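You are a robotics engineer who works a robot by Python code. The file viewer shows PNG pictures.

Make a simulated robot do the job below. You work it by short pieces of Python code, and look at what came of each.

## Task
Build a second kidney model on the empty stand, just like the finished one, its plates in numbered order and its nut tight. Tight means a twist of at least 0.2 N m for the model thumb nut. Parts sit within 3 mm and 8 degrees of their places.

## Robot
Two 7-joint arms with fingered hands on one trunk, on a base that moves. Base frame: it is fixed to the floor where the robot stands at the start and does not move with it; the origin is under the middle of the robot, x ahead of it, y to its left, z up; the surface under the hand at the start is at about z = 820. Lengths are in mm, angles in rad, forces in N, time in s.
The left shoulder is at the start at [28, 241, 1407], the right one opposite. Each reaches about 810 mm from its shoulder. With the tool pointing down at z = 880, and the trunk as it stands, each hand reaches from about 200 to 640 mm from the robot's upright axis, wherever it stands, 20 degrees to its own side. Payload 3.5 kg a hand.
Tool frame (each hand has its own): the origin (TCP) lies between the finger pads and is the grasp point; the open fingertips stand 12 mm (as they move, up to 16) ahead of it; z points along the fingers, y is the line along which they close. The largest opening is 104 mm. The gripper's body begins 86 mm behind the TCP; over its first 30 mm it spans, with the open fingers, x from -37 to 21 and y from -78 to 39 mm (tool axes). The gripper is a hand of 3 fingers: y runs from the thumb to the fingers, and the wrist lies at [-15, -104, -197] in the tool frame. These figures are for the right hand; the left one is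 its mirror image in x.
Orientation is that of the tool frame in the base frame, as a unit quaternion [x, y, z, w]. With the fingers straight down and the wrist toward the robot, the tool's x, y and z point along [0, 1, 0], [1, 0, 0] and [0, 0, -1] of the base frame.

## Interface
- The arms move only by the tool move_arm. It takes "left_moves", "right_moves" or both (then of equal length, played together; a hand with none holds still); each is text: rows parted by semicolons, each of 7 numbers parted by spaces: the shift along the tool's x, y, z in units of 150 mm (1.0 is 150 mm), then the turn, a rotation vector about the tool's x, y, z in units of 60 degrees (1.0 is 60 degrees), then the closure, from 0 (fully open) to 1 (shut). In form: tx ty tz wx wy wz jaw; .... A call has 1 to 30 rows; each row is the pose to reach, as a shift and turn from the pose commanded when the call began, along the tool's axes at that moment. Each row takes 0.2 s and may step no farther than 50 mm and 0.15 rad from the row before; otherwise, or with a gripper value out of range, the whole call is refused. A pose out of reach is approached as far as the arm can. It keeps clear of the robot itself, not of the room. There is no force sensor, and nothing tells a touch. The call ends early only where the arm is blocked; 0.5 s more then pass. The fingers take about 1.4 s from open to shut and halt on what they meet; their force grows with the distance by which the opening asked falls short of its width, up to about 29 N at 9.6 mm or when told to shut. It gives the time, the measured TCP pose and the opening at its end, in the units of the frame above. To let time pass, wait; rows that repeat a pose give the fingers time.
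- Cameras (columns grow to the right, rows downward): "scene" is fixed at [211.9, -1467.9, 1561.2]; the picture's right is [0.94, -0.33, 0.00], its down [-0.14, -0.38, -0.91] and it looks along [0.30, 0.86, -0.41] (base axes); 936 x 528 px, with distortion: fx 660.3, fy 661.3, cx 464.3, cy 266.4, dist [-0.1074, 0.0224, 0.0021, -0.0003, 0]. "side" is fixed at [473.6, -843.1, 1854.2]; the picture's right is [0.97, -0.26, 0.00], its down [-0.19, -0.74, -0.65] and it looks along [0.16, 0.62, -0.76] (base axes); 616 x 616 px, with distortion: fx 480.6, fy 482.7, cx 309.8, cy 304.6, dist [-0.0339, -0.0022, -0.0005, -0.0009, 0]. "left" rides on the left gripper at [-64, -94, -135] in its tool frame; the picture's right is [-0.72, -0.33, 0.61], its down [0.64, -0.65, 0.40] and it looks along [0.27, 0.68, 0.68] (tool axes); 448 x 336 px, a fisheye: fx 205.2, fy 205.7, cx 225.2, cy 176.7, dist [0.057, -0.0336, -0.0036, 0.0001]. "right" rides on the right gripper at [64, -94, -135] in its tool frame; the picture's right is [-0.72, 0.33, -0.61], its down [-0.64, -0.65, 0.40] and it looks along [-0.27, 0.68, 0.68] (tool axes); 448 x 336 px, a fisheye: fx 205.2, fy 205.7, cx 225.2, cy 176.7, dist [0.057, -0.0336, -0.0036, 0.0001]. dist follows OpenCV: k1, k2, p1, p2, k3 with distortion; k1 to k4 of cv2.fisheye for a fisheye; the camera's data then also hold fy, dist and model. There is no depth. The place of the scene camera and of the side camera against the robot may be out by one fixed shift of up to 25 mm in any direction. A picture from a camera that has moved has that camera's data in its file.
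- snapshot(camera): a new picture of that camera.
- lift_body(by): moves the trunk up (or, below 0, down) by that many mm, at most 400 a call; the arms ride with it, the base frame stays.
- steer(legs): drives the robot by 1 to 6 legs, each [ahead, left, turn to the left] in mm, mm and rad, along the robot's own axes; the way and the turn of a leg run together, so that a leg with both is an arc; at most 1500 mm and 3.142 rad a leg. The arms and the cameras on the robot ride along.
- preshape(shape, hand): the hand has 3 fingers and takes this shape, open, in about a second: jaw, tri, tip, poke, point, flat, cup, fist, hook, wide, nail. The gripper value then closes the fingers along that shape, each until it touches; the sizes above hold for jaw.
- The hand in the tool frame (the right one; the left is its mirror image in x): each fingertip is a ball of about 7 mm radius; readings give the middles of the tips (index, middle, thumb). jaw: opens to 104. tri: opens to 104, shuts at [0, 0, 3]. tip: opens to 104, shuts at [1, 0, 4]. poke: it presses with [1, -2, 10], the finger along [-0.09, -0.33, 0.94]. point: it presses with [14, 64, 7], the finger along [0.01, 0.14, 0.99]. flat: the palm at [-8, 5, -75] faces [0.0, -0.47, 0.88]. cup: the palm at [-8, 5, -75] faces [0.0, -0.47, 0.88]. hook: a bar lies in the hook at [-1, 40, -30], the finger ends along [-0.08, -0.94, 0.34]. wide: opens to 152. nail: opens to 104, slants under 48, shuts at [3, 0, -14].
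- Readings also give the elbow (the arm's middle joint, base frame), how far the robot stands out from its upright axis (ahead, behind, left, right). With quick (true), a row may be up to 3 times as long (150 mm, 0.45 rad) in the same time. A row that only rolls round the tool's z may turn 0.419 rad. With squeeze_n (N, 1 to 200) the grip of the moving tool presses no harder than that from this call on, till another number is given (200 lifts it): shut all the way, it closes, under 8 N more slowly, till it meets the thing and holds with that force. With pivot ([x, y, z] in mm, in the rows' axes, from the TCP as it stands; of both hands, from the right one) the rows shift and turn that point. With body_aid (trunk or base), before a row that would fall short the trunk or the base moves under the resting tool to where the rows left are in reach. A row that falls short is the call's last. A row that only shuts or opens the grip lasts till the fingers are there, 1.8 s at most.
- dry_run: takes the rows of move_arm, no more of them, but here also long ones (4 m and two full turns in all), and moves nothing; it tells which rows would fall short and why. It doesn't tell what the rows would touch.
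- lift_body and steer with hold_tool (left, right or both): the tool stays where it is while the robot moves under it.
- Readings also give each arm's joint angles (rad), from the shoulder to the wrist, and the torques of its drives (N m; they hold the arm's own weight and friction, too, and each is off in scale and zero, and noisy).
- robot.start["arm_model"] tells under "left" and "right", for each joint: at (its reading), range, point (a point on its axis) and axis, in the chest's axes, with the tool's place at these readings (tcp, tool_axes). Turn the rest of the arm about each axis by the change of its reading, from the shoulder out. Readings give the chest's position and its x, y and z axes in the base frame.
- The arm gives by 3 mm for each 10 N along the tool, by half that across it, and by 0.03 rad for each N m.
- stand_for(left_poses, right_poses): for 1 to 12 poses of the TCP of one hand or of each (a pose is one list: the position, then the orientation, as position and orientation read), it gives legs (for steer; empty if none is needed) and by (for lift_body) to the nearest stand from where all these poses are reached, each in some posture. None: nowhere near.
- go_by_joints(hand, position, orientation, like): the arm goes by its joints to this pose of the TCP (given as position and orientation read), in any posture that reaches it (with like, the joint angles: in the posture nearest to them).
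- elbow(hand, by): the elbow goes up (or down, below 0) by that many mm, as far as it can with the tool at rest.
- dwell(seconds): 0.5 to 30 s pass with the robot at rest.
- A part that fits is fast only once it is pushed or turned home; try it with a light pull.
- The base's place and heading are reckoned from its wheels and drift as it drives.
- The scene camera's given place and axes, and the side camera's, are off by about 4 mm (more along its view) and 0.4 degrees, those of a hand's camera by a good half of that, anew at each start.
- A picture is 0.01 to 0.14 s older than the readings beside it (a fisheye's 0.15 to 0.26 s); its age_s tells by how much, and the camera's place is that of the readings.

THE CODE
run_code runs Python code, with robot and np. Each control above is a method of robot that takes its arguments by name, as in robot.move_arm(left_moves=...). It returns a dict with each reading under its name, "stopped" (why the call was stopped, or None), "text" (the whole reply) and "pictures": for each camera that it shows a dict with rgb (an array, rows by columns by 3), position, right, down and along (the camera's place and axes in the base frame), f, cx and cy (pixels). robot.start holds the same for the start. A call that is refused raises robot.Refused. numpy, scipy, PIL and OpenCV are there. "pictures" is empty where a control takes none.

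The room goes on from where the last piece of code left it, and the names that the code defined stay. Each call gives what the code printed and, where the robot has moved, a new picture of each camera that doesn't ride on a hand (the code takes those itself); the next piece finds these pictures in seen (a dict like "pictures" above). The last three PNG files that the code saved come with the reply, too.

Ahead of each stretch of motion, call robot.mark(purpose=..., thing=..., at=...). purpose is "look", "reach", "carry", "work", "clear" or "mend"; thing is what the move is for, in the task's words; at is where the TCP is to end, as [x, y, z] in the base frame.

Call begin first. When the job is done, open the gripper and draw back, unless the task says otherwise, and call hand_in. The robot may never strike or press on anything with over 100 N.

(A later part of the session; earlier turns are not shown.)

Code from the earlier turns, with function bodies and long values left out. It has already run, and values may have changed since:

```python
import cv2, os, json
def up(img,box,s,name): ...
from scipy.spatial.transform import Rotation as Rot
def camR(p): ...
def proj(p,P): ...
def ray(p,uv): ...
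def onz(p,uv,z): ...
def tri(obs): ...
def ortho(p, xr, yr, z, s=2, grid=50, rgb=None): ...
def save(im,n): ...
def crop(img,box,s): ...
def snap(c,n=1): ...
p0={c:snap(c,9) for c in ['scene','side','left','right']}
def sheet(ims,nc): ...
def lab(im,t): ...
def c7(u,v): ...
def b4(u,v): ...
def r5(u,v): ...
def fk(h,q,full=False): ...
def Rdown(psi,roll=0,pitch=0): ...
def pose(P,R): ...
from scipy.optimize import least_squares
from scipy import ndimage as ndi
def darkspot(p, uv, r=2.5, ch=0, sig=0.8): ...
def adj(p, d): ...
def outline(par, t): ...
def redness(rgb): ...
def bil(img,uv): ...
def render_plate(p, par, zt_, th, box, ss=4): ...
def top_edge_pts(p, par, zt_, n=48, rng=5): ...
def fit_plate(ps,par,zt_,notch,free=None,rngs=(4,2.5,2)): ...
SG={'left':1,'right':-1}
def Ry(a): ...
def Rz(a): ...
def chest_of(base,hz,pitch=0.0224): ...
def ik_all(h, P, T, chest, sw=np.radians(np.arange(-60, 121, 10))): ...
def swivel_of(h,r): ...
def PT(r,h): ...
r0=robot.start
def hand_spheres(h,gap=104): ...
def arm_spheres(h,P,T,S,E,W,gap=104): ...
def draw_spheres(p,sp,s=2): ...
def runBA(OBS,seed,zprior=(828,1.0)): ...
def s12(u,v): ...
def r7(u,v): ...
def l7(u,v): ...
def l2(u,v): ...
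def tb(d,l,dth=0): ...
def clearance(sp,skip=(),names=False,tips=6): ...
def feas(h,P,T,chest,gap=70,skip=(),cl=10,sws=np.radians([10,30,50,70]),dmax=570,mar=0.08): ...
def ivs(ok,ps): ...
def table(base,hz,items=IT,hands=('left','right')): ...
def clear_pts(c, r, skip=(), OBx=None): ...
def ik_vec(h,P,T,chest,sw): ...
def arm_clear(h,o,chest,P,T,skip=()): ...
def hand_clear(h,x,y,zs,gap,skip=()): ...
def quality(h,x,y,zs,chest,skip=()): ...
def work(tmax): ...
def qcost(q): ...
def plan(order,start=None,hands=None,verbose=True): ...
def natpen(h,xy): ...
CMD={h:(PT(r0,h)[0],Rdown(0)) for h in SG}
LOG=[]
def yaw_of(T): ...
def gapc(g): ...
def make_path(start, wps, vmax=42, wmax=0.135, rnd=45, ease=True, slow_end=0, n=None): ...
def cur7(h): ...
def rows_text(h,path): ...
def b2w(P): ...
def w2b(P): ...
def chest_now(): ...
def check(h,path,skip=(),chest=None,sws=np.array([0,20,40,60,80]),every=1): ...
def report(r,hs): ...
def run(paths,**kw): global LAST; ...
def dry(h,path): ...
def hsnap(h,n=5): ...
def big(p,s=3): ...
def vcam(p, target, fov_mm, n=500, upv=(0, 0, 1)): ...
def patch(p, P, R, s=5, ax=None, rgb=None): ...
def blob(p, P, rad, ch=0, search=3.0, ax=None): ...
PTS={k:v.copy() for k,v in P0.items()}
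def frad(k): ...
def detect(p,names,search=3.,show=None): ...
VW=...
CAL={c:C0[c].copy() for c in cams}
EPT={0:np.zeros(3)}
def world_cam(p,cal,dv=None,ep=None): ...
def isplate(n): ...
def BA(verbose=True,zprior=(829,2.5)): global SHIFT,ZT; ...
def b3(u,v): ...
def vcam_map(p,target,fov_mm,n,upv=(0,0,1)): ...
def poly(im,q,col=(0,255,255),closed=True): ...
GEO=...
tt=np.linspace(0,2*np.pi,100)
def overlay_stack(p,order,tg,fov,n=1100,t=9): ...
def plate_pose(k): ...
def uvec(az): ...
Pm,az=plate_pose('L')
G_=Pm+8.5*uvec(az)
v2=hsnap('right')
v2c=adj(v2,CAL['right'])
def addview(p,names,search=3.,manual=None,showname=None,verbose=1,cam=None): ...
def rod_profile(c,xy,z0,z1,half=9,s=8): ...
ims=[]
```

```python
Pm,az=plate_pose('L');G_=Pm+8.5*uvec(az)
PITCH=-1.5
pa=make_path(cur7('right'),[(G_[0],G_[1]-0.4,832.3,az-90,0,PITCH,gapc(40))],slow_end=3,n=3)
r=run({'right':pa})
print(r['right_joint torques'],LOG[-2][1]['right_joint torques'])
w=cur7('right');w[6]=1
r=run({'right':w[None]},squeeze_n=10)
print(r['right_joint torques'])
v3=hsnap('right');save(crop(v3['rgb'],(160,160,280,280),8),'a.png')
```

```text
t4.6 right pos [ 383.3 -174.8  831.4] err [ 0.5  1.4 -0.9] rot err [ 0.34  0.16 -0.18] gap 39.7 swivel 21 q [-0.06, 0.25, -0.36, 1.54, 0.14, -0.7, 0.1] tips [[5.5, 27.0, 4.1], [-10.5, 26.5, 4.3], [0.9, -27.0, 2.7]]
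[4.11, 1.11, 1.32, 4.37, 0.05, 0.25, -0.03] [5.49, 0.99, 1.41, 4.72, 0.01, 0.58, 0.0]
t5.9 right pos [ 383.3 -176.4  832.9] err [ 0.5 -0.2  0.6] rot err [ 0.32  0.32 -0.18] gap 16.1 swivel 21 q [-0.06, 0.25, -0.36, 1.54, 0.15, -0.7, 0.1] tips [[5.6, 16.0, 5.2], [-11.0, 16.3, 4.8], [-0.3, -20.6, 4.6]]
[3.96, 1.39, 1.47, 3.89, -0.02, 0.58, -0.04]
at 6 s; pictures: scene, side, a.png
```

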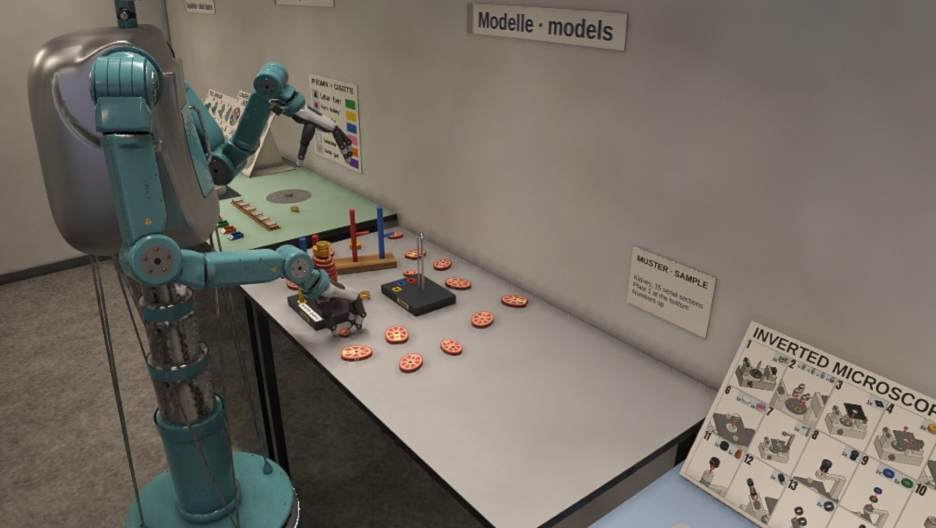

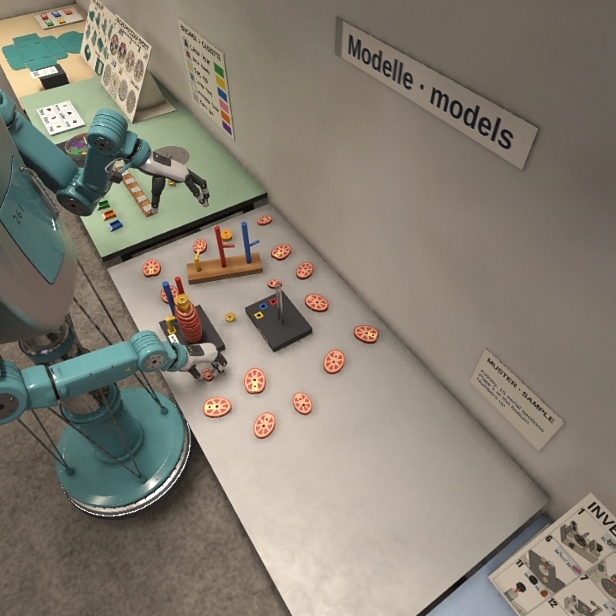

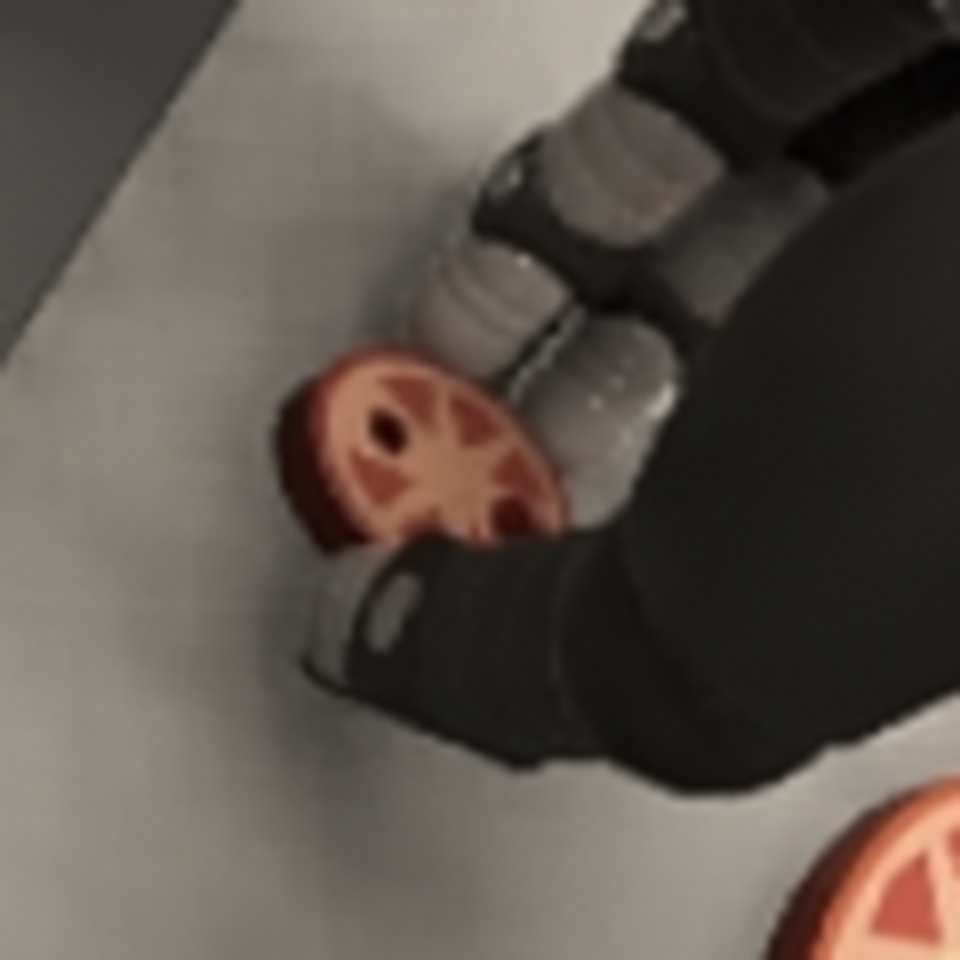

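```python
def H4(R,t): M=np.eye(4);M[:3,:3]=R;M[:3,3]=t;return M
def camH(c): return H4(camR(c).T,c['position'])
def platemask(rgb,er=1):
    f=rgb.astype(np.float32);R,G,B=f[...,0],f[...,1],f[...,2]
    m=((R-B)/(R+B+10)>0.17)&(R>60)
    m=ndi.binary_fill_holes(ndi.binary_closing(m,iterations=1))
    return ndi.binary_erosion(m,iterations=er) if er else m
TPL={}
def make_template(k,c,P=None,az=None,step=0.5):
    if P is None: P,az=plate_pose(k)
    a,b,cc,nd=GEO[k];U,V=np.meshgrid(np.arange(-45,45,step),np.arange(-30,30,step))
    o=outline([0,0,0,a/2-1,b/2-1,cc,nd],tt);m=np.zeros(U.shape,np.uint8);cv2.fillPoly(m,[np.round((o+[45,30])/step).astype(np.int32)],1)
    X=P+U[...,None]*uvec(az)+V[...,None]*uvec(az+90);uv=proj(c,X)
    im=bil(c['rgb'].astype(np.float32),uv);ok=bil(platemask(c['rgb']).astype(np.float32),uv)>.9;m=(m>0)&ok
    TPL[k]=dict(U=U,V=V,im=im,m=m);return H4(Rz(np.radians(az)),P)
def dH(x): return H4(Rot.from_rotvec(x[3:]).as_matrix(),x[:3])
def fit_template(k,c,X0,sig=(5,5,1e-3,1e-5,1e-5,.2),coarse=True,show=None,blur=0.):
    T=TPL[k];m=T['m'];pts=np.c_[T['U'][m],T['V'][m],np.zeros(m.sum()),np.ones(m.sum())];sig=np.array(sig,float)
    pm=platemask(c['rgb'],2).astype(np.float32);x=np.zeros(6)
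    mmpx=np.linalg.norm(X0[:3,3]-c['position'])/c['f']
    for sg in([3,1.5,.5] if coarse else [.5]):
        I=cv2.GaussianBlur(c['rgb'].astype(np.float32),(0,0),sg)[...,:2];tp=cv2.GaussianBlur(T['im'],(0,0),np.hypot(sg,blur)*mmpx/.5)[m][:,:2]
        Ic=[ndi.spline_filter(I[...,i]) for i in range(2)]
        def samp(x):
            uv=proj(c,(pts@(X0@dH(x)).T)[:,:3]);return np.stack([ndi.map_coordinates(Ic[i],[uv[:,1],uv[:,0]],prefilter=False) for i in range(2)],-1),uv
        for it in range(2):
            w=bil(pm,samp(x)[1])>.9
            def res(z):
                s=samp(z*np.minimum(sig,[1,1,1,.03,.03,.03]))[0][w];r=[]
                for i in range(2):
                    t=tp[w,i];A=np.c_[t,np.ones(w.sum()),t*pts[w,0]/30,t*pts[w,1]/30];co=np.linalg.lstsq(A,s[:,i],rcond=None)[0];r.append((s[:,i]-A@co)/max(co[0],.3)/5)
                return np.r_[np.concatenate(r)*.25,z*np.minimum(sig,[1,1,1,.03,.03,.03])/sig]
            sc=np.minimum(sig,[1,1,1,.03,.03,.03]);s=least_squares(res,x/sc,loss='soft_l1',f_scale=.5,diff_step=None,x_scale=1.,max_nfev=25);x=s.x*sc
    X=X0@dH(x);sd=np.sqrt(np.diag(np.linalg.inv(s.jac.T@s.jac)))*sc
    rms=np.sqrt(np.mean(s.fun[:-6]**2))*20
    if show is not None:
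        Q=np.stack([T['U'],T['V'],0*T['U'],0*T['U']+1],-1)@X.T;im=bil(c['rgb'].astype(np.float32),proj(c,Q[...,:3]))
        for a in(T['im']*np.where(m,1,.5)[...,None],im):
            a=cv2.resize(np.clip(a,0,255).astype(np.uint8),None,fx=3,fy=3,interpolation=cv2.INTER_CUBIC)
            for u,rr in((0,3.5),(SP,2.5)): cv2.circle(a,(int(((u+45)*2+.5)*3*16),int((60.5)*3*16)),int(rr*6*16),(0,255,0),1,cv2.LINE_AA,4)
            show.append(a)
    return X,x,sd,rms,w.sum()/4
SP=18.25
XL=make_template('L',VW[5]['c'])
w3=addview(v3,'K Kp J Jp')
sh=[];X,x,sd,rms,ar=fit_template('L',w3['c'],XL,show=sh);print(x[:3].round(2),np.degrees(x[3:]).round(2),sd.round(3),rms,ar)
save(sheet(sh,2),'a.png')
INCAM=np.linalg.inv(camH(w3['c']))@X
def toolH(v):
    # tool pose that goes with the adjusted camera
    p=v['p'];return camH(v['c'])@np.linalg.inv(camH(adj(p,CAL[v['cam']])))@H4(p['read'][1],p['read'][0])
print('tool',toolH(w3)[:3,3],'plate in tool',(np.linalg.inv(toolH(w3))@X).round(3))
for j in range(3,7):
    p=VW[j]['p']
    if 'read' in p: print(np.round(np.linalg.inv(H4(p['read'][1],p['read'][0]))@camH(p),3)[:3].tolist(), (toolH(VW[j])[:3,3]-p['cmd'][0]).round(2))
```

```text
ZT 830.33 +- 1.19  rms 1.39 shift [ -8.  -27.5  13.7]
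scene [ -7.38 -28.72  12.75] [-0.1   0.03 -0.28] +- [2.2 2.2 2.2]
side [ -8.95 -27.19  15.04] [ 0.01  0.04 -0.06] +- [2.2 2.1 2.2]
left [ 0.41 -0.61  1.82] [-0.09  0.   -0.11] +- [1.1 1.  1. ]
right [ 0.1   0.49 -1.56] [-0.09  0.02  0.11] +- [1. 1. 1.]
5 right dv [ 0.98 -0.05  0.52] [-0.06 -0.02  0.08] {}
6 right dv [-0.79 -0.23 -0.3 ] [ 0.04 -0.01 -0.06] {'J': [-0.8, 4.6], 'Jp': [0.3, -0.6]}
[-0.92  1.26  0.  ] [-0.    0.    1.33] [0.026 0.073 0.001 0.    0.    0.004] 7.572303689715717 369.75
tool [ 382.47418892 -176.59266808  832.57361552] plate in tool [[ 1.000e+00 -2.700e-02  8.000e-03 -8.807e+00]
 [-2.800e-02 -9.990e-01  2.300e-02 -7.630e-01]
 [ 7.000e-03 -2.300e-02 -1.000e+00  2.792e+00]
 [ 0.000e+00  0.000e+00  0.000e+00  1.000e+00]]
[[-0.719, -0.641, -0.269, 62.401], [0.325, -0.652, 0.686, -94.732], [-0.615, 0.405, 0.676, -135.643]] [ 0.57  1.32 -0.62]
[[-0.72, -0.64, -0.268, 62.641], [0.328, -0.654, 0.682, -94.033], [-0.612, 0.404, 0.68, -136.926]] [ 0.69  0.62 -0.85]
[[-0.718, -0.641, -0.27, 65.547], [0.325, -0.653, 0.685, -92.499], [-0.615, 0.404, 0.677, -134.055]] [-0.33 -0.36  0.27]
at 6 s; pictures: a.png
```

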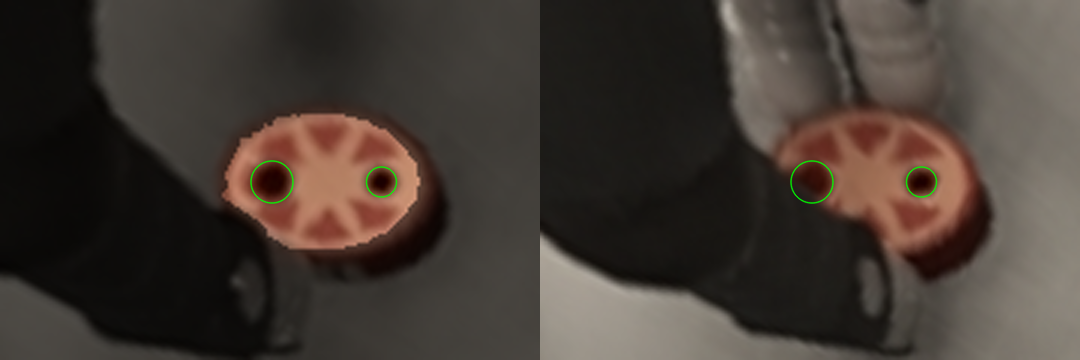

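```python
VW[6]['obs'].pop('J');VW[6]['obs'].pop('Jp')
for i in range(4):
    s=robot.snapshot(camera='right');print(s['pictures']['right']['position'],s['pictures']['right']['along'],s['taken'])
print(s['text'])
print(v3['position'],seen.keys())
for j in range(4,7):
    p=VW[j]['p'];print('cam in cmd',np.round(np.linalg.inv(H4(p['cmd'][1],p['cmd'][0]))@camH(p),4)[:3].tolist())
for h in SG:
    P,T=CMD[h] if h=='left' else (PT(r0,h)[0],Rdown(0));print(h,np.round(np.linalg.inv(H4(T,P))@camH(p0[h]),4)[:3].tolist())
for c_,r_ in LOG:
    ch=np.array(r_['chest position']),np.array(r_['chest axes']).T
    P,T=fk('right',r_['right_joint angles']);print(r_['chest position'],r_['chest axes'][0],r_['robot x, y, heading'],'left',r_['left_position'],'fk',np.round(ch[0]+ch[1]@P-c_['right'][0],1))
```

```text
[ 273.8 -140.3  965.3] [ 0.7457 -0.0646 -0.6632] 
[ 273.8 -140.3  965.3] [ 0.7457 -0.0646 -0.6632] 
[ 273.8 -140.3  965.3] [ 0.7457 -0.0646 -0.6632] 
[ 273.8 -140.3  965.3] [ 0.7457 -0.0646 -0.6632] 
taken
[ 273.8 -140.3  965.3] dict_keys(['scene', 'side'])
cam in cmd [[-0.7167, -0.6429, -0.2702, 63.2909], [0.3255, -0.6511, 0.6856, -93.8771], [-0.6167, 0.4035, 0.6759, -135.2]]
cam in cmd [[-0.7207, -0.6379, -0.2715, 63.9913], [0.3255, -0.657, 0.68, -93.6777], [-0.6122, 0.4017, 0.6811, -135.6]]
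cam in cmd [[-0.7235, -0.6362, -0.2681, 64.6376], [0.3246, -0.6562, 0.6812, -91.3273], [-0.6093, 0.4058, 0.6813, -135.4371]]
left [[-0.7191, 0.6409, 0.2686, -64.0], [-0.327, -0.6532, 0.6829, -95.1], [0.6131, 0.4033, 0.6793, -135.5]]
right [[-0.7187, -0.6416, -0.268, 63.5], [0.3265, -0.6517, 0.6846, -93.4], [-0.6139, 0.4046, 0.6779, -135.2]]
[8.0, 0.2, 1407.7] [0.9997, 0.0, -0.0224] [1.8, 1.2, -0.002] left [401.7, 82.9, 1154.1] fk [ 0.5 -0.   0.1]
[8.0, 0.2, 1407.7] [0.9997, 0.0, -0.0224] [1.8, 1.2, -0.002] left [401.7, 82.9, 1154.1] fk [0.7 0.4 0. ]
[8.1, 0.2, 1407.8] [0.9997, 0.0, -0.0224] [1.8, 1.2, -0.002] left [401.8, 82.9, 1154.1] fk [0.3 1.7 1.1]
[7.7, 0.2, 1407.7] [0.9998, 0.0, -0.0221] [1.8, 1.2, -0.002] left [401.4, 83.0, 1154.2] fk [-0.4  2.   1.2]
at 6 s; pictures: none, as the robot has not moved
```

```python
def mount(h):
    s=-SG[h];R=np.array([[-0.7191,-0.641*s,-0.2688*s],[0.326*s,-0.653,0.683],[-0.6137*s,0.4036,0.679]]);u,_,v=np.linalg.svd(R)
    return H4(u@v,[64*s,-94,-135.3])
def fuse(p,wc=.35):
    # nominal camera pose from the mean of command, arm reading and camera reading
    h=p['hand'];p.setdefault('raw',camH(p));Hs=[H4(p['cmd'][1],p['cmd'][0]),H4(p['read'][1],p['read'][0]),p['raw']@np.linalg.inv(mount(h))];w=np.array([wc,.35,.3]);w/=w.sum()
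    Ht=H4(Rot.from_matrix([H[:3,:3] for H in Hs]).mean(w).as_matrix(),sum(a*H[:3,3] for a,H in zip(w,Hs)));Hc=Ht@mount(h)
    p['position']=Hc[:3,3];p['right'],p['down'],p['along']=Hc[:3,:3].T;p['tool']=Ht;return p
print(mount('left').round(3))
for v in VW[4:]: fuse(v['p'])
BA(3)
def toolH(v): return camH(v['c'])@np.linalg.inv(camH(adj(v['p'],CAL[v['cam']])))@v['p']['tool']
XL=make_template('L',VW[5]['c']);X,x,sd,rms,ar=fit_template('L',w3['c'],XL)
INT=np.linalg.inv(toolH(w3))@X;print(INT.round(3))
def pose7(H,grip,near):
    # yaw, roll, pitch of a tool pose, yaw unwrapped near the given one
    e=Rot.from_matrix(Rdown(0).T@H[:3,:3]).as_euler('ZYX',degrees=True);psi=-e[0];psi+=360*np.round((near-psi)/360)
    return np.array([*H[:3,3],psi,e[1],e[2],grip])
print(pose7(H4(Rdown(20,3,-2),[0,0,0]),0,0))
ROD=np.array([596.5,-78.5]);AZS=107.2;RT=1008.
tg=pose7(H4(Rz(np.radians(AZS)),[*ROD,RT+9+45])@np.linalg.inv(INT),1,17);print(tg)
c7_=cur7('right')
pa=make_path(c7_,[c7_+[0,0,70,0,0,0,0],np.r_[500,-150,1065,tg[3:]],tg],slow_end=3);check('right',pa,every=2)
```

```text
[[  -0.719    0.641    0.269  -64.   ]
 [  -0.326   -0.653    0.683  -94.   ]
 [   0.614    0.404    0.679 -135.3  ]
 [   0.       0.       0.       1.   ]]
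ZT 830.47 +- 1.19  rms 0.35 shift [ -8.4 -26.3  13.1]
scene [ -7.65 -27.27  12.32] [-0.1   0.03 -0.29] +- [2.2 2.2 2.2]
side [ -9.36 -26.16  14.3 ] [-0.01  0.03 -0.06] +- [2.2 2.2 2.2]
left [ 0.75 -0.53  1.76] [-0.11  0.02 -0.1 ] +- [1.1 1.  1. ]
right [ 0.19  0.7  -1.5 ] [-0.1   0.02  0.12] +- [1. 1. 1.]
3 right dv [-0.43  0.05  0.  ] [-0.    0.15  0.06] {}
4 right dv [-0.06 -0.09  0.13] [ 0.05 -0.11 -0.15] {}
5 right dv [ 0.62 -0.46  0.7 ] [-0.09  0.01  0.03] {}
6 right dv [-0.26  0.57 -0.74] [ 0.12 -0.02 -0.05] {}
[[ 1.000e+00 -2.700e-02  6.000e-03 -9.810e+00]
 [-2.700e-02 -9.990e-01  2.500e-02 -3.263e+00]
 [ 5.000e-03 -2.500e-02 -1.000e+00  9.740e-01]
 [ 0.000e+00  0.000e+00  0.000e+00  1.000e+00]]
[ 0.  0.  0. 20.  3. -2.  0.]
[ 5.96968624e+02 -6.81859160e+01  1.06311399e+03  1.56745622e+01
  3.40239048e-01 -1.44491824e+00  1.00000000e+00]
0 [383, -176, 848, 16] d444 hand 37 sbase mar [0.41, 0.65, 0.86, 0.91, 0.91] arm [145, 153, 159, 163, 164] torso 125
2 [396, -173, 917, 16] d399 hand 59 sample mar [0.41, 0.67, 0.68, 0.68, 0.68] arm [161, 170, 178, 185, 189] torso 129
4 [441, -163, 983, 16] d389 hand 79 snut mar [0.39, 0.63, 0.63, 0.63, 0.63] arm [170, 179, 190, 201, 210] torso 168
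6 [490, -151, 1047, 16] d399 hand 108 rod mar [0.37, 0.62, 0.68, 0.68, 0.68] arm [190, 206, 218, 231, 244] torso 201
8 [552, -106, 1064, 16] d457 hand 62 rod mar [0.3, 0.52, 0.71, 0.86, 0.93] arm [176, 197, 217, 229, 241] torso 205
10 [593, -71, 1063, 16] d503 hand 45 rod mar [0.24, 0.42, 0.58, 0.7, 0.75] arm [174, 191, 211, 227, 237] torso 181
11 [597, -68, 1063, 16] d507 hand 45 rod mar [0.23, 0.41, 0.57, 0.68, 0.73] arm [175, 191, 211, 227, 237] torso 179
at 6 s; pictures: none, as the robot has not moved
```

```python
robot.mark(purpose='carry',thing='plate 1',at=[597,-69,945])
r=run({'right':pa},squeeze_n=10)
v4=fuse(hsnap('right'));save(big(v4),'a.png');save(crop(v4['rgb'],(140,160,270,290),8),'b.png')
```

```text
t8.8 right pos [ 598.9  -67.9 1063.5] err [1.9 0.3 0.4] rot err [0.03 0.01 0.18] gap 15.5 swivel 34 q [0.83, 0.12, -0.69, 1.22, 0.36, -1.18, 0.35] tips [[7.1, 14.8, 3.9], [-10.6, 15.4, 3.3], [-0.3, -17.3, 3.6]]
at 9 s; pictures: scene, side, a.png, b.png
```

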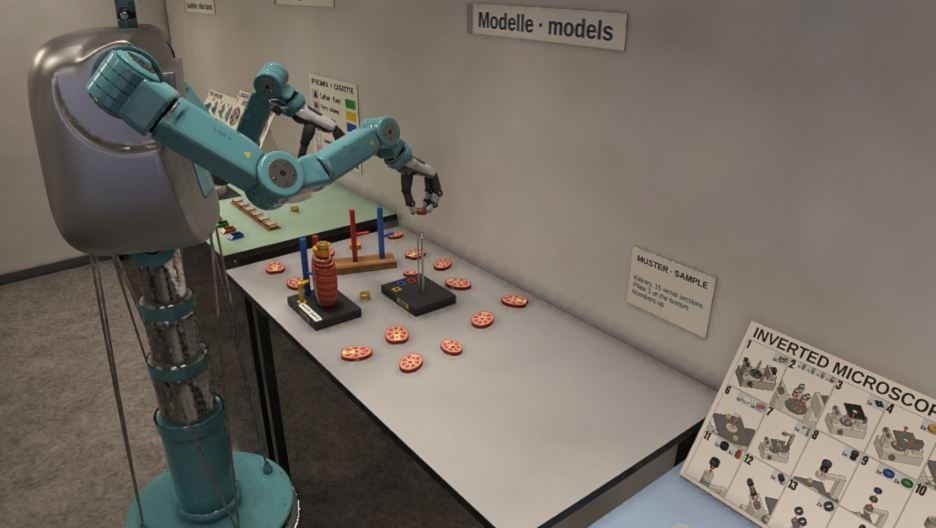

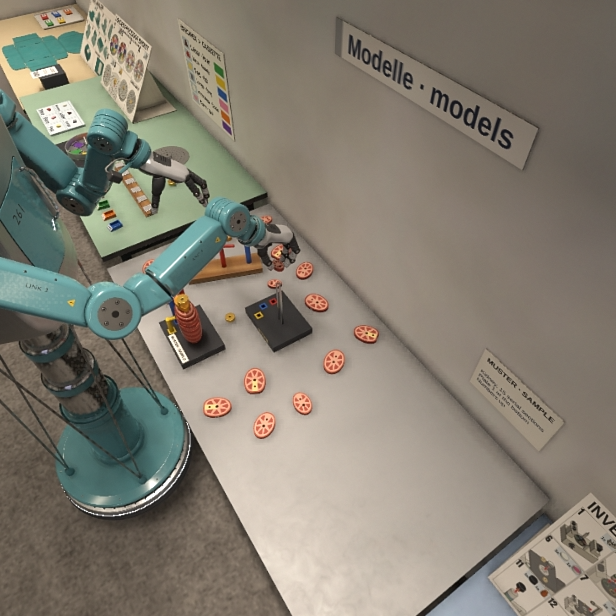

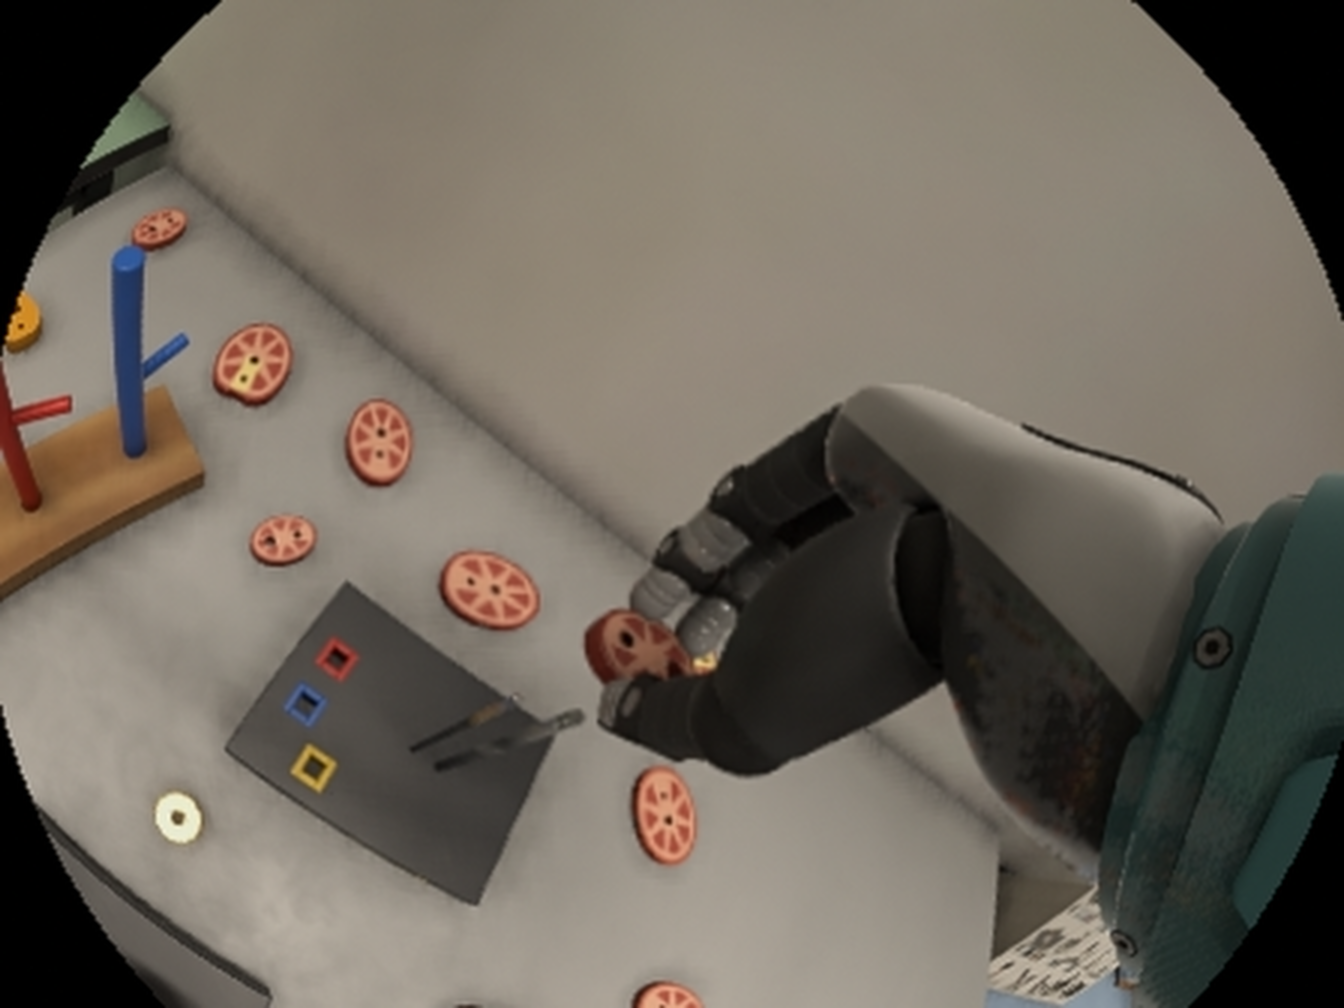

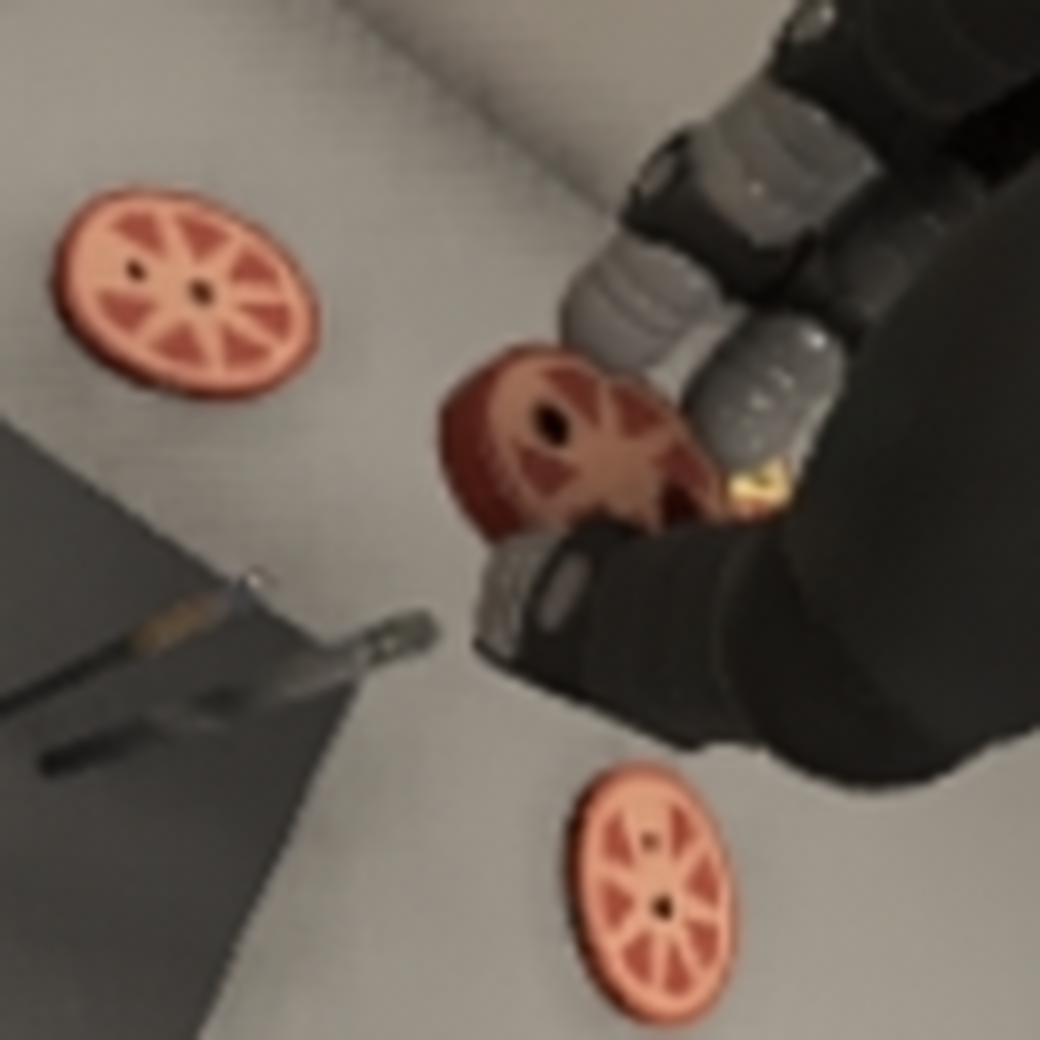

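```python
w4=addview(v4,'B Bp C Cp D Dp E Ep F nut',showname='c.png')
Xp=toolH(w4)@INT
sh=[];X,x,sd,rms,ar=fit_template('L',w4['c'],Xp,sig=(3,3,1.,.2,.2,.1),show=sh);print(x[:3].round(2),np.degrees(x[3:]).round(2),sd[:3].round(2),np.degrees(sd[3:]).round(2),rms,ar)
print(X.round(3))
def draw_plate(c,k,X,tg,fov,n=600,t=9,extra=True):
    im=vcam(c,tg,fov,n).copy();f,_=vcam_map(c,tg,fov,n);a,b,cc,nd=GEO[k];o=outline([0,0,0,a/2,b/2,cc,nd],tt)
    def dots(q,col):
        for x in q: cv2.circle(im,tuple(np.round(x).astype(int)),1,col,-1)
    for z,col in((0,(0,255,0)),(-t,(0,255,255))): dots(f((np.c_[o,np.full(len(o),z),np.ones(len(o))]@X.T)[:,:3]),col)
    for u,rr in((0,3.5),(SP,2.5)): dots(f((np.c_[u+rr*np.cos(tt[::5]),rr*np.sin(tt[::5]),0*tt[::5],1+0*tt[::5]]@X.T)[:,:3]),(0,255,0))
    if extra:
        for xy,zt_ in((ROD,RT),(ROD+SP*uvec(AZS)[:2],990)): dots(f(np.array([[*xy,z] for z in np.arange(zt_,850,-4)])),(255,0,255))
    return im
sc=adj(snap('scene',3),CAL['scene']);sd_=adj(snap('side',3),CAL['side'])
save(sheet([draw_plate(w4['c'],'L',X,X[:3,3]+[0,8,-20],90),draw_plate(sc,'L',X,X[:3,3]-[0,0,25],110),draw_plate(sd_,'L',X,X[:3,3]-[0,0,25],110),draw_plate(w3['c'],'L',toolH(w3)@INT,(toolH(w3)@INT)[:3,3]+[0,8,-20],90)],2),'a.png');save(sheet(sh,2),'b.png')
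```

```text
ZT 829.77 +- 1.14  rms 0.36 shift [ -9.3 -28.9  14.5]
scene [ -8.74 -30.21  13.56] [-0.11  0.07 -0.29] +- [2.1 2.1 2.2]
side [-10.08 -28.41  15.83] [ 0.03  0.08 -0.05] +- [2.1 2.1 2.1]
left [ 0.26 -0.6   1.57] [-0.11 -0.01 -0.08] +- [1.1 1.  1. ]
right [ 0.13  0.77 -1.34] [-0.1  -0.01  0.11] +- [1. 1. 1.]
6 right dv [-0.23  0.69 -0.82] [ 0.14 -0.02 -0.05] {}
7 right dv [-0.34 -0.13 -0.37] [-0.09  0.12  0.09] {}
[-1.25 -3.58 -3.03] [-1.96  0.54  1.34] [0.5  0.75 1.  ] [0.87 0.73 0.35] 8.788129629808632 327.25
[[-3.21000e-01 -9.46000e-01 -3.30000e-02  6.01102e+02]
 [ 9.47000e-01 -3.21000e-01  0.00000e+00 -7.87320e+01]
 [-1.10000e-02 -3.10000e-02  9.99000e-01  1.05911e+03]
 [ 0.00000e+00  0.00000e+00  0.00000e+00  1.00000e+00]]
at 9 s; pictures: c.png, a.png, b.png
```

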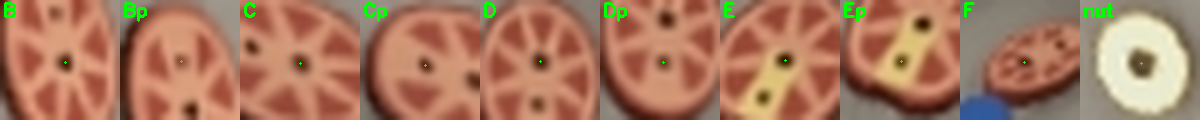

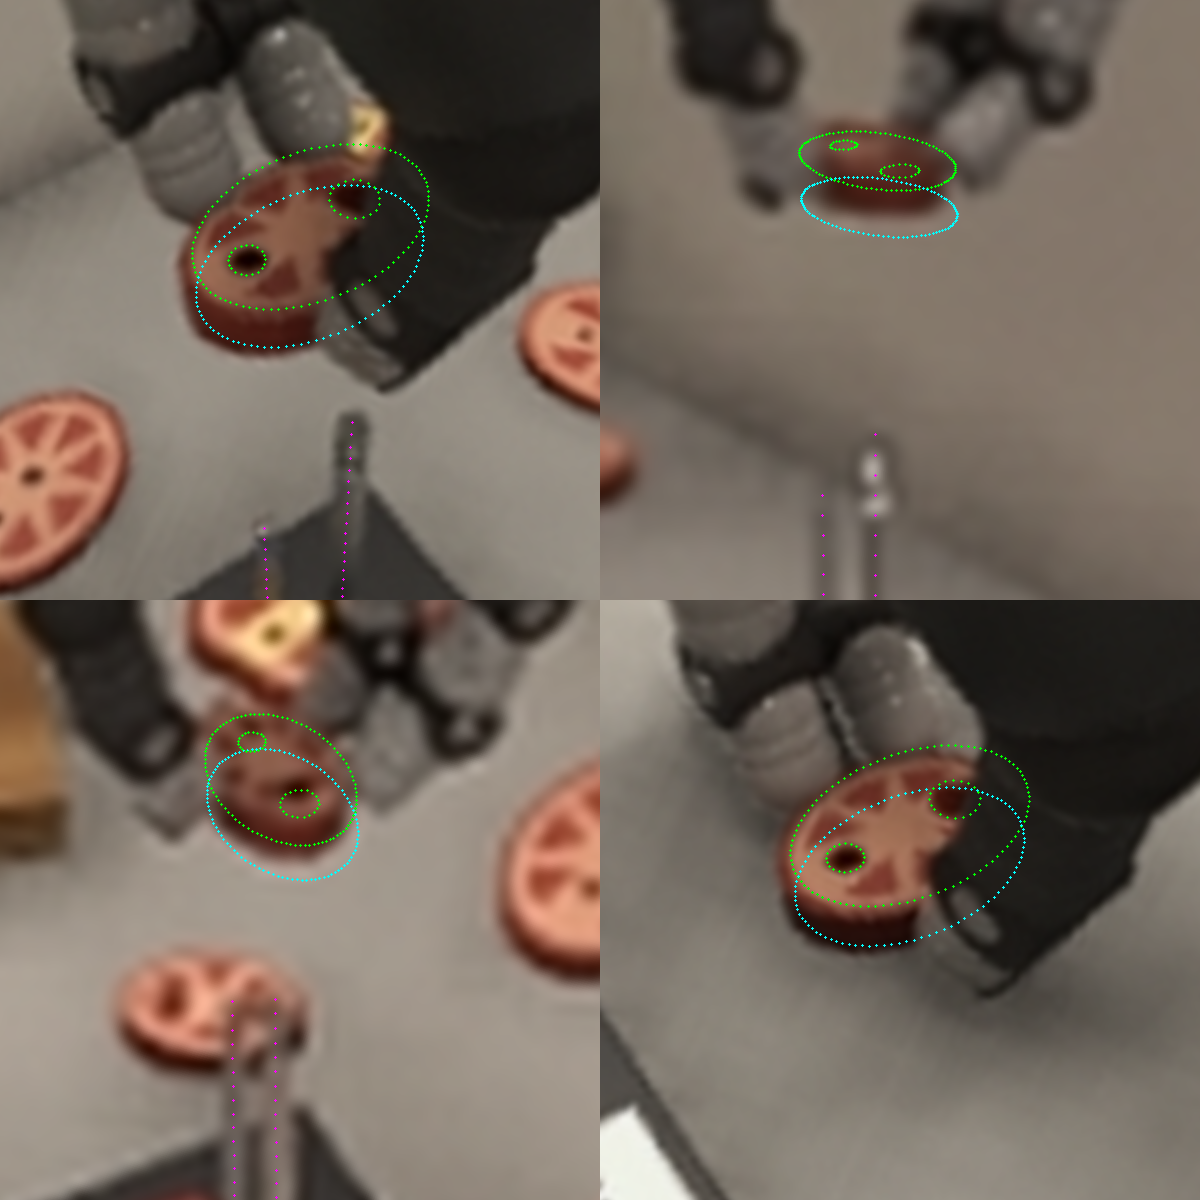

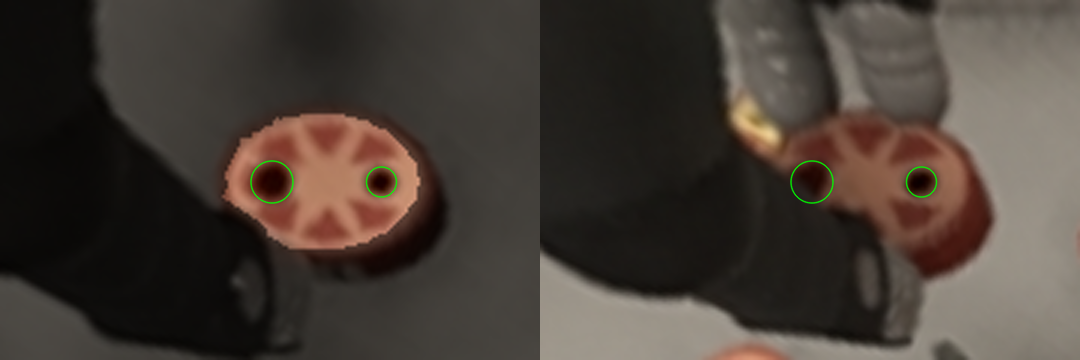

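```python
def feat(rgb,sg):
    f=cv2.GaussianBlur(rgb.astype(np.float32),(0,0),sg) if sg>0 else rgb.astype(np.float32)
    return f
def render_top(k,c,X,box,psf,ss=3):
    # template seen by camera c with the plate at X: colours and coverage inside box
    T=TPL[k];u0,v0,u1,v1=box;key=(id(c),box,ss)
    if key not in _RC:
        g=lambda a,b:a+(np.arange((b-a)*ss)+.5)/ss-.5
        U,V=np.meshgrid(g(u0,u1),g(v0,v1));_RC[key]=(ray(c,np.stack([U,V],-1)),c)
    Xi=np.linalg.inv(X);d=_RC[key][0]@Xi[:3,:3].T;o=Xi[:3,:3]@c['position']+Xi[:3,3];t=-o[2]/d[...,2]
    a=(o[0]+t*d[...,0]+45)/.5;b=(o[1]+t*d[...,1]+30)/.5
    im=np.stack([ndi.map_coordinates(T['fill'][...,i],[b,a],order=1,mode='nearest') for i in range(3)]+[ndi.map_coordinates(T['m'].astype(np.float32),[b,a],order=1)],-1)
    im=cv2.GaussianBlur(im,(0,0),max(psf*ss,.3));im=cv2.resize(im,(u1-u0,v1-v0),interpolation=cv2.INTER_AREA)
    return im[...,:3],im[...,3]
_RC={}
def prep(k):
    T=TPL[k];i=ndi.distance_transform_edt(~T['m'],return_distances=False,return_indices=True);T['fill']=T['im'][i[0],i[1]].astype(np.float32)
def mfilt(a,w,s): return cv2.GaussianBlur(a*w,(0,0),s)/(cv2.GaussianBlur(w,(0,0),s)+1e-6)
def joint_fit(k,cs,X0,sig,psfs,excl=None,show=None,hp_mm=4.,wts=None,iters=3):
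    prep(k);_RC.clear();sig=np.array(sig,float);sc=np.minimum(sig,[1,1,1,.03,.03,.03]);x=np.zeros(6);T=TPL[k]
    pts=np.c_[T['U'][T['m']],T['V'][T['m']],np.zeros(T['m'].sum()),np.ones(T['m'].sum())][::7];D=[]
    for c in cs:
        uv=proj(c,(pts@X0.T)[:,:3]);lo=np.floor(uv.min(0)-6).astype(int);hi=np.ceil(uv.max(0)+6).astype(int);box=(int(lo[0]),int(lo[1]),int(hi[0]),int(hi[1]))
        mmpx=np.linalg.norm(X0[:3,3]-c['position'])/c['f'];I=c['rgb'][box[1]:box[3],box[0]:box[2]].astype(np.float32)
        pm=platemask(c['rgb'][box[1]:box[3],box[0]:box[2]]*np.float32(1.0),2 if mmpx<1.3 else 0) if 'pm' not in c else c['pm'][box[1]:box[3],box[0]:box[2]]
        D.append((box,mmpx,I,pm))
    for it in range(iters):
        W=[((render_top(k,c,X0@dH(x),d[0],p)[1]>(.97 if d[1]<1.3 else .8))&d[3]).astype(np.float32) for c,d,p in zip(cs,D,psfs)]
        def res(z,parts=False):
            out=[];vis=[]
            for n,(c,(box,mmpx,I,pm),p,w) in enumerate(zip(cs,D,psfs,W)):
                im,cov=render_top(k,c,X0@dH(z*sc),box,p);s=max(hp_mm/mmpx,2.);rr=[]
                for ch in(0,1):
                    a=np.log(I[...,ch]+15);b=np.log(im[...,ch]+15);a=a-mfilt(a,w,s);b=b-mfilt(b,w,s);m=w>0
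                    g=(a[m]@b[m])/(b[m]@b[m]);rr.append((a[m]/max(g,.3)-b[m])/.06*(.5 if wts is None else wts[n]))
                    if ch==1: vis.append((a*w/max(g,.3),b*w))
                out.append(np.concatenate(rr))
            return (out,vis) if parts else np.r_[np.concatenate(out),z*sc/sig]
        def jac(z):
            return np.stack([(res(z+e*.03)-res(z-e*.03))/.06 for e in np.eye(6)],1)
        s=least_squares(res,x/sc,jac=jac,loss='soft_l1',f_scale=.7,max_nfev=12);x=s.x*sc
    sd=np.sqrt(np.diag(np.linalg.inv(s.jac.T@s.jac)))*sc;out,vis=res(s.x,True)
    print('shift',x[:3].round(2),'+-',sd[:3].round(2),'turn',np.degrees(x[3:]).round(2),'+-',np.degrees(sd[3:]).round(2),'rms',[(len(o)//2,round(float(np.sqrt(np.mean(o**2))),2)) for o in out])
    if show is not None:
        for a,b in vis:
            z=np.hstack([a,b,a-b]);f=900/z.shape[1];z=cv2.resize(np.clip(128+z*200,0,255).astype(np.uint8),None,fx=f,fy=f,interpolation=cv2.INTER_NEAREST);show.append(np.dstack([z]*3))
    return X0@dH(x)
GEO['L']=(35.5,24.5,9.0,0)
XL=make_template('L',VW[5]['c'])
X3=joint_fit('L',[w3['c']],toolH(w3)@INT,(3,3,3,.1,.1,.1),[.1])
X3=joint_fit('L',[w3['c']],toolH(w3)@INT,(3,3,.01,.001,.001,.1),[.1])
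sh=[]
X4=joint_fit('L',[w4['c']],toolH(w4)@INT,(3,3,3,.1,.1,.1),[.1])
X4=joint_fit('L',[w4['c'],sd_],toolH(w4)@INT,(3,3,3,.1,.1,.1),[.1,.4],show=sh)
save(sheet(sh,1),'b.png');X=X4;print(X.round(3))
save(sheet([draw_plate(w4['c'],'L',X,X[:3,3]+[0,8,-20],90),draw_plate(sc,'L',X,X[:3,3]-[0,0,25],110),draw_plate(sd_,'L',X,X[:3,3]-[0,0,25],110),draw_plate(w3['c'],'L',X3,X3[:3,3]+[0,8,-20],90)],2),'a.png')
```

```text
shift [0.66 1.05 1.22] +- [0.47 0.71 0.95] turn [ 0.4  -0.28 -0.05] +- [0.87 0.76 0.48] rms [(404, 0.49)]
shift [0.08 0.18 0.  ] +- [0.04 0.12 0.01] turn [-0.    0.   -0.16] +- [0.06 0.06 0.39] rms [(402, 0.49)]
shift [-0.2  -1.96 -0.63] +- [0.59 0.9  1.2 ] turn [-0.47 -0.13  1.81] +- [1.04 0.87 0.5 ] rms [(361, 0.51)]
shift [-0.23 -2.19 -0.49] +- [0.07 0.15 0.17] turn [0.78 0.75 2.16] +- [0.89 0.63 0.44] rms [(361, 0.52), (59, 1.26)]
[[-3.350000e-01 -9.420000e-01  1.100000e-02  5.994770e+02]
 [ 9.420000e-01 -3.350000e-01  1.900000e-02 -7.816300e+01]
 [-1.400000e-02  1.700000e-02  1.000000e+00  1.061655e+03]
 [ 0.000000e+00  0.000000e+00  0.000000e+00  1.000000e+00]]
at 9 s; pictures: b.png, a.png
```

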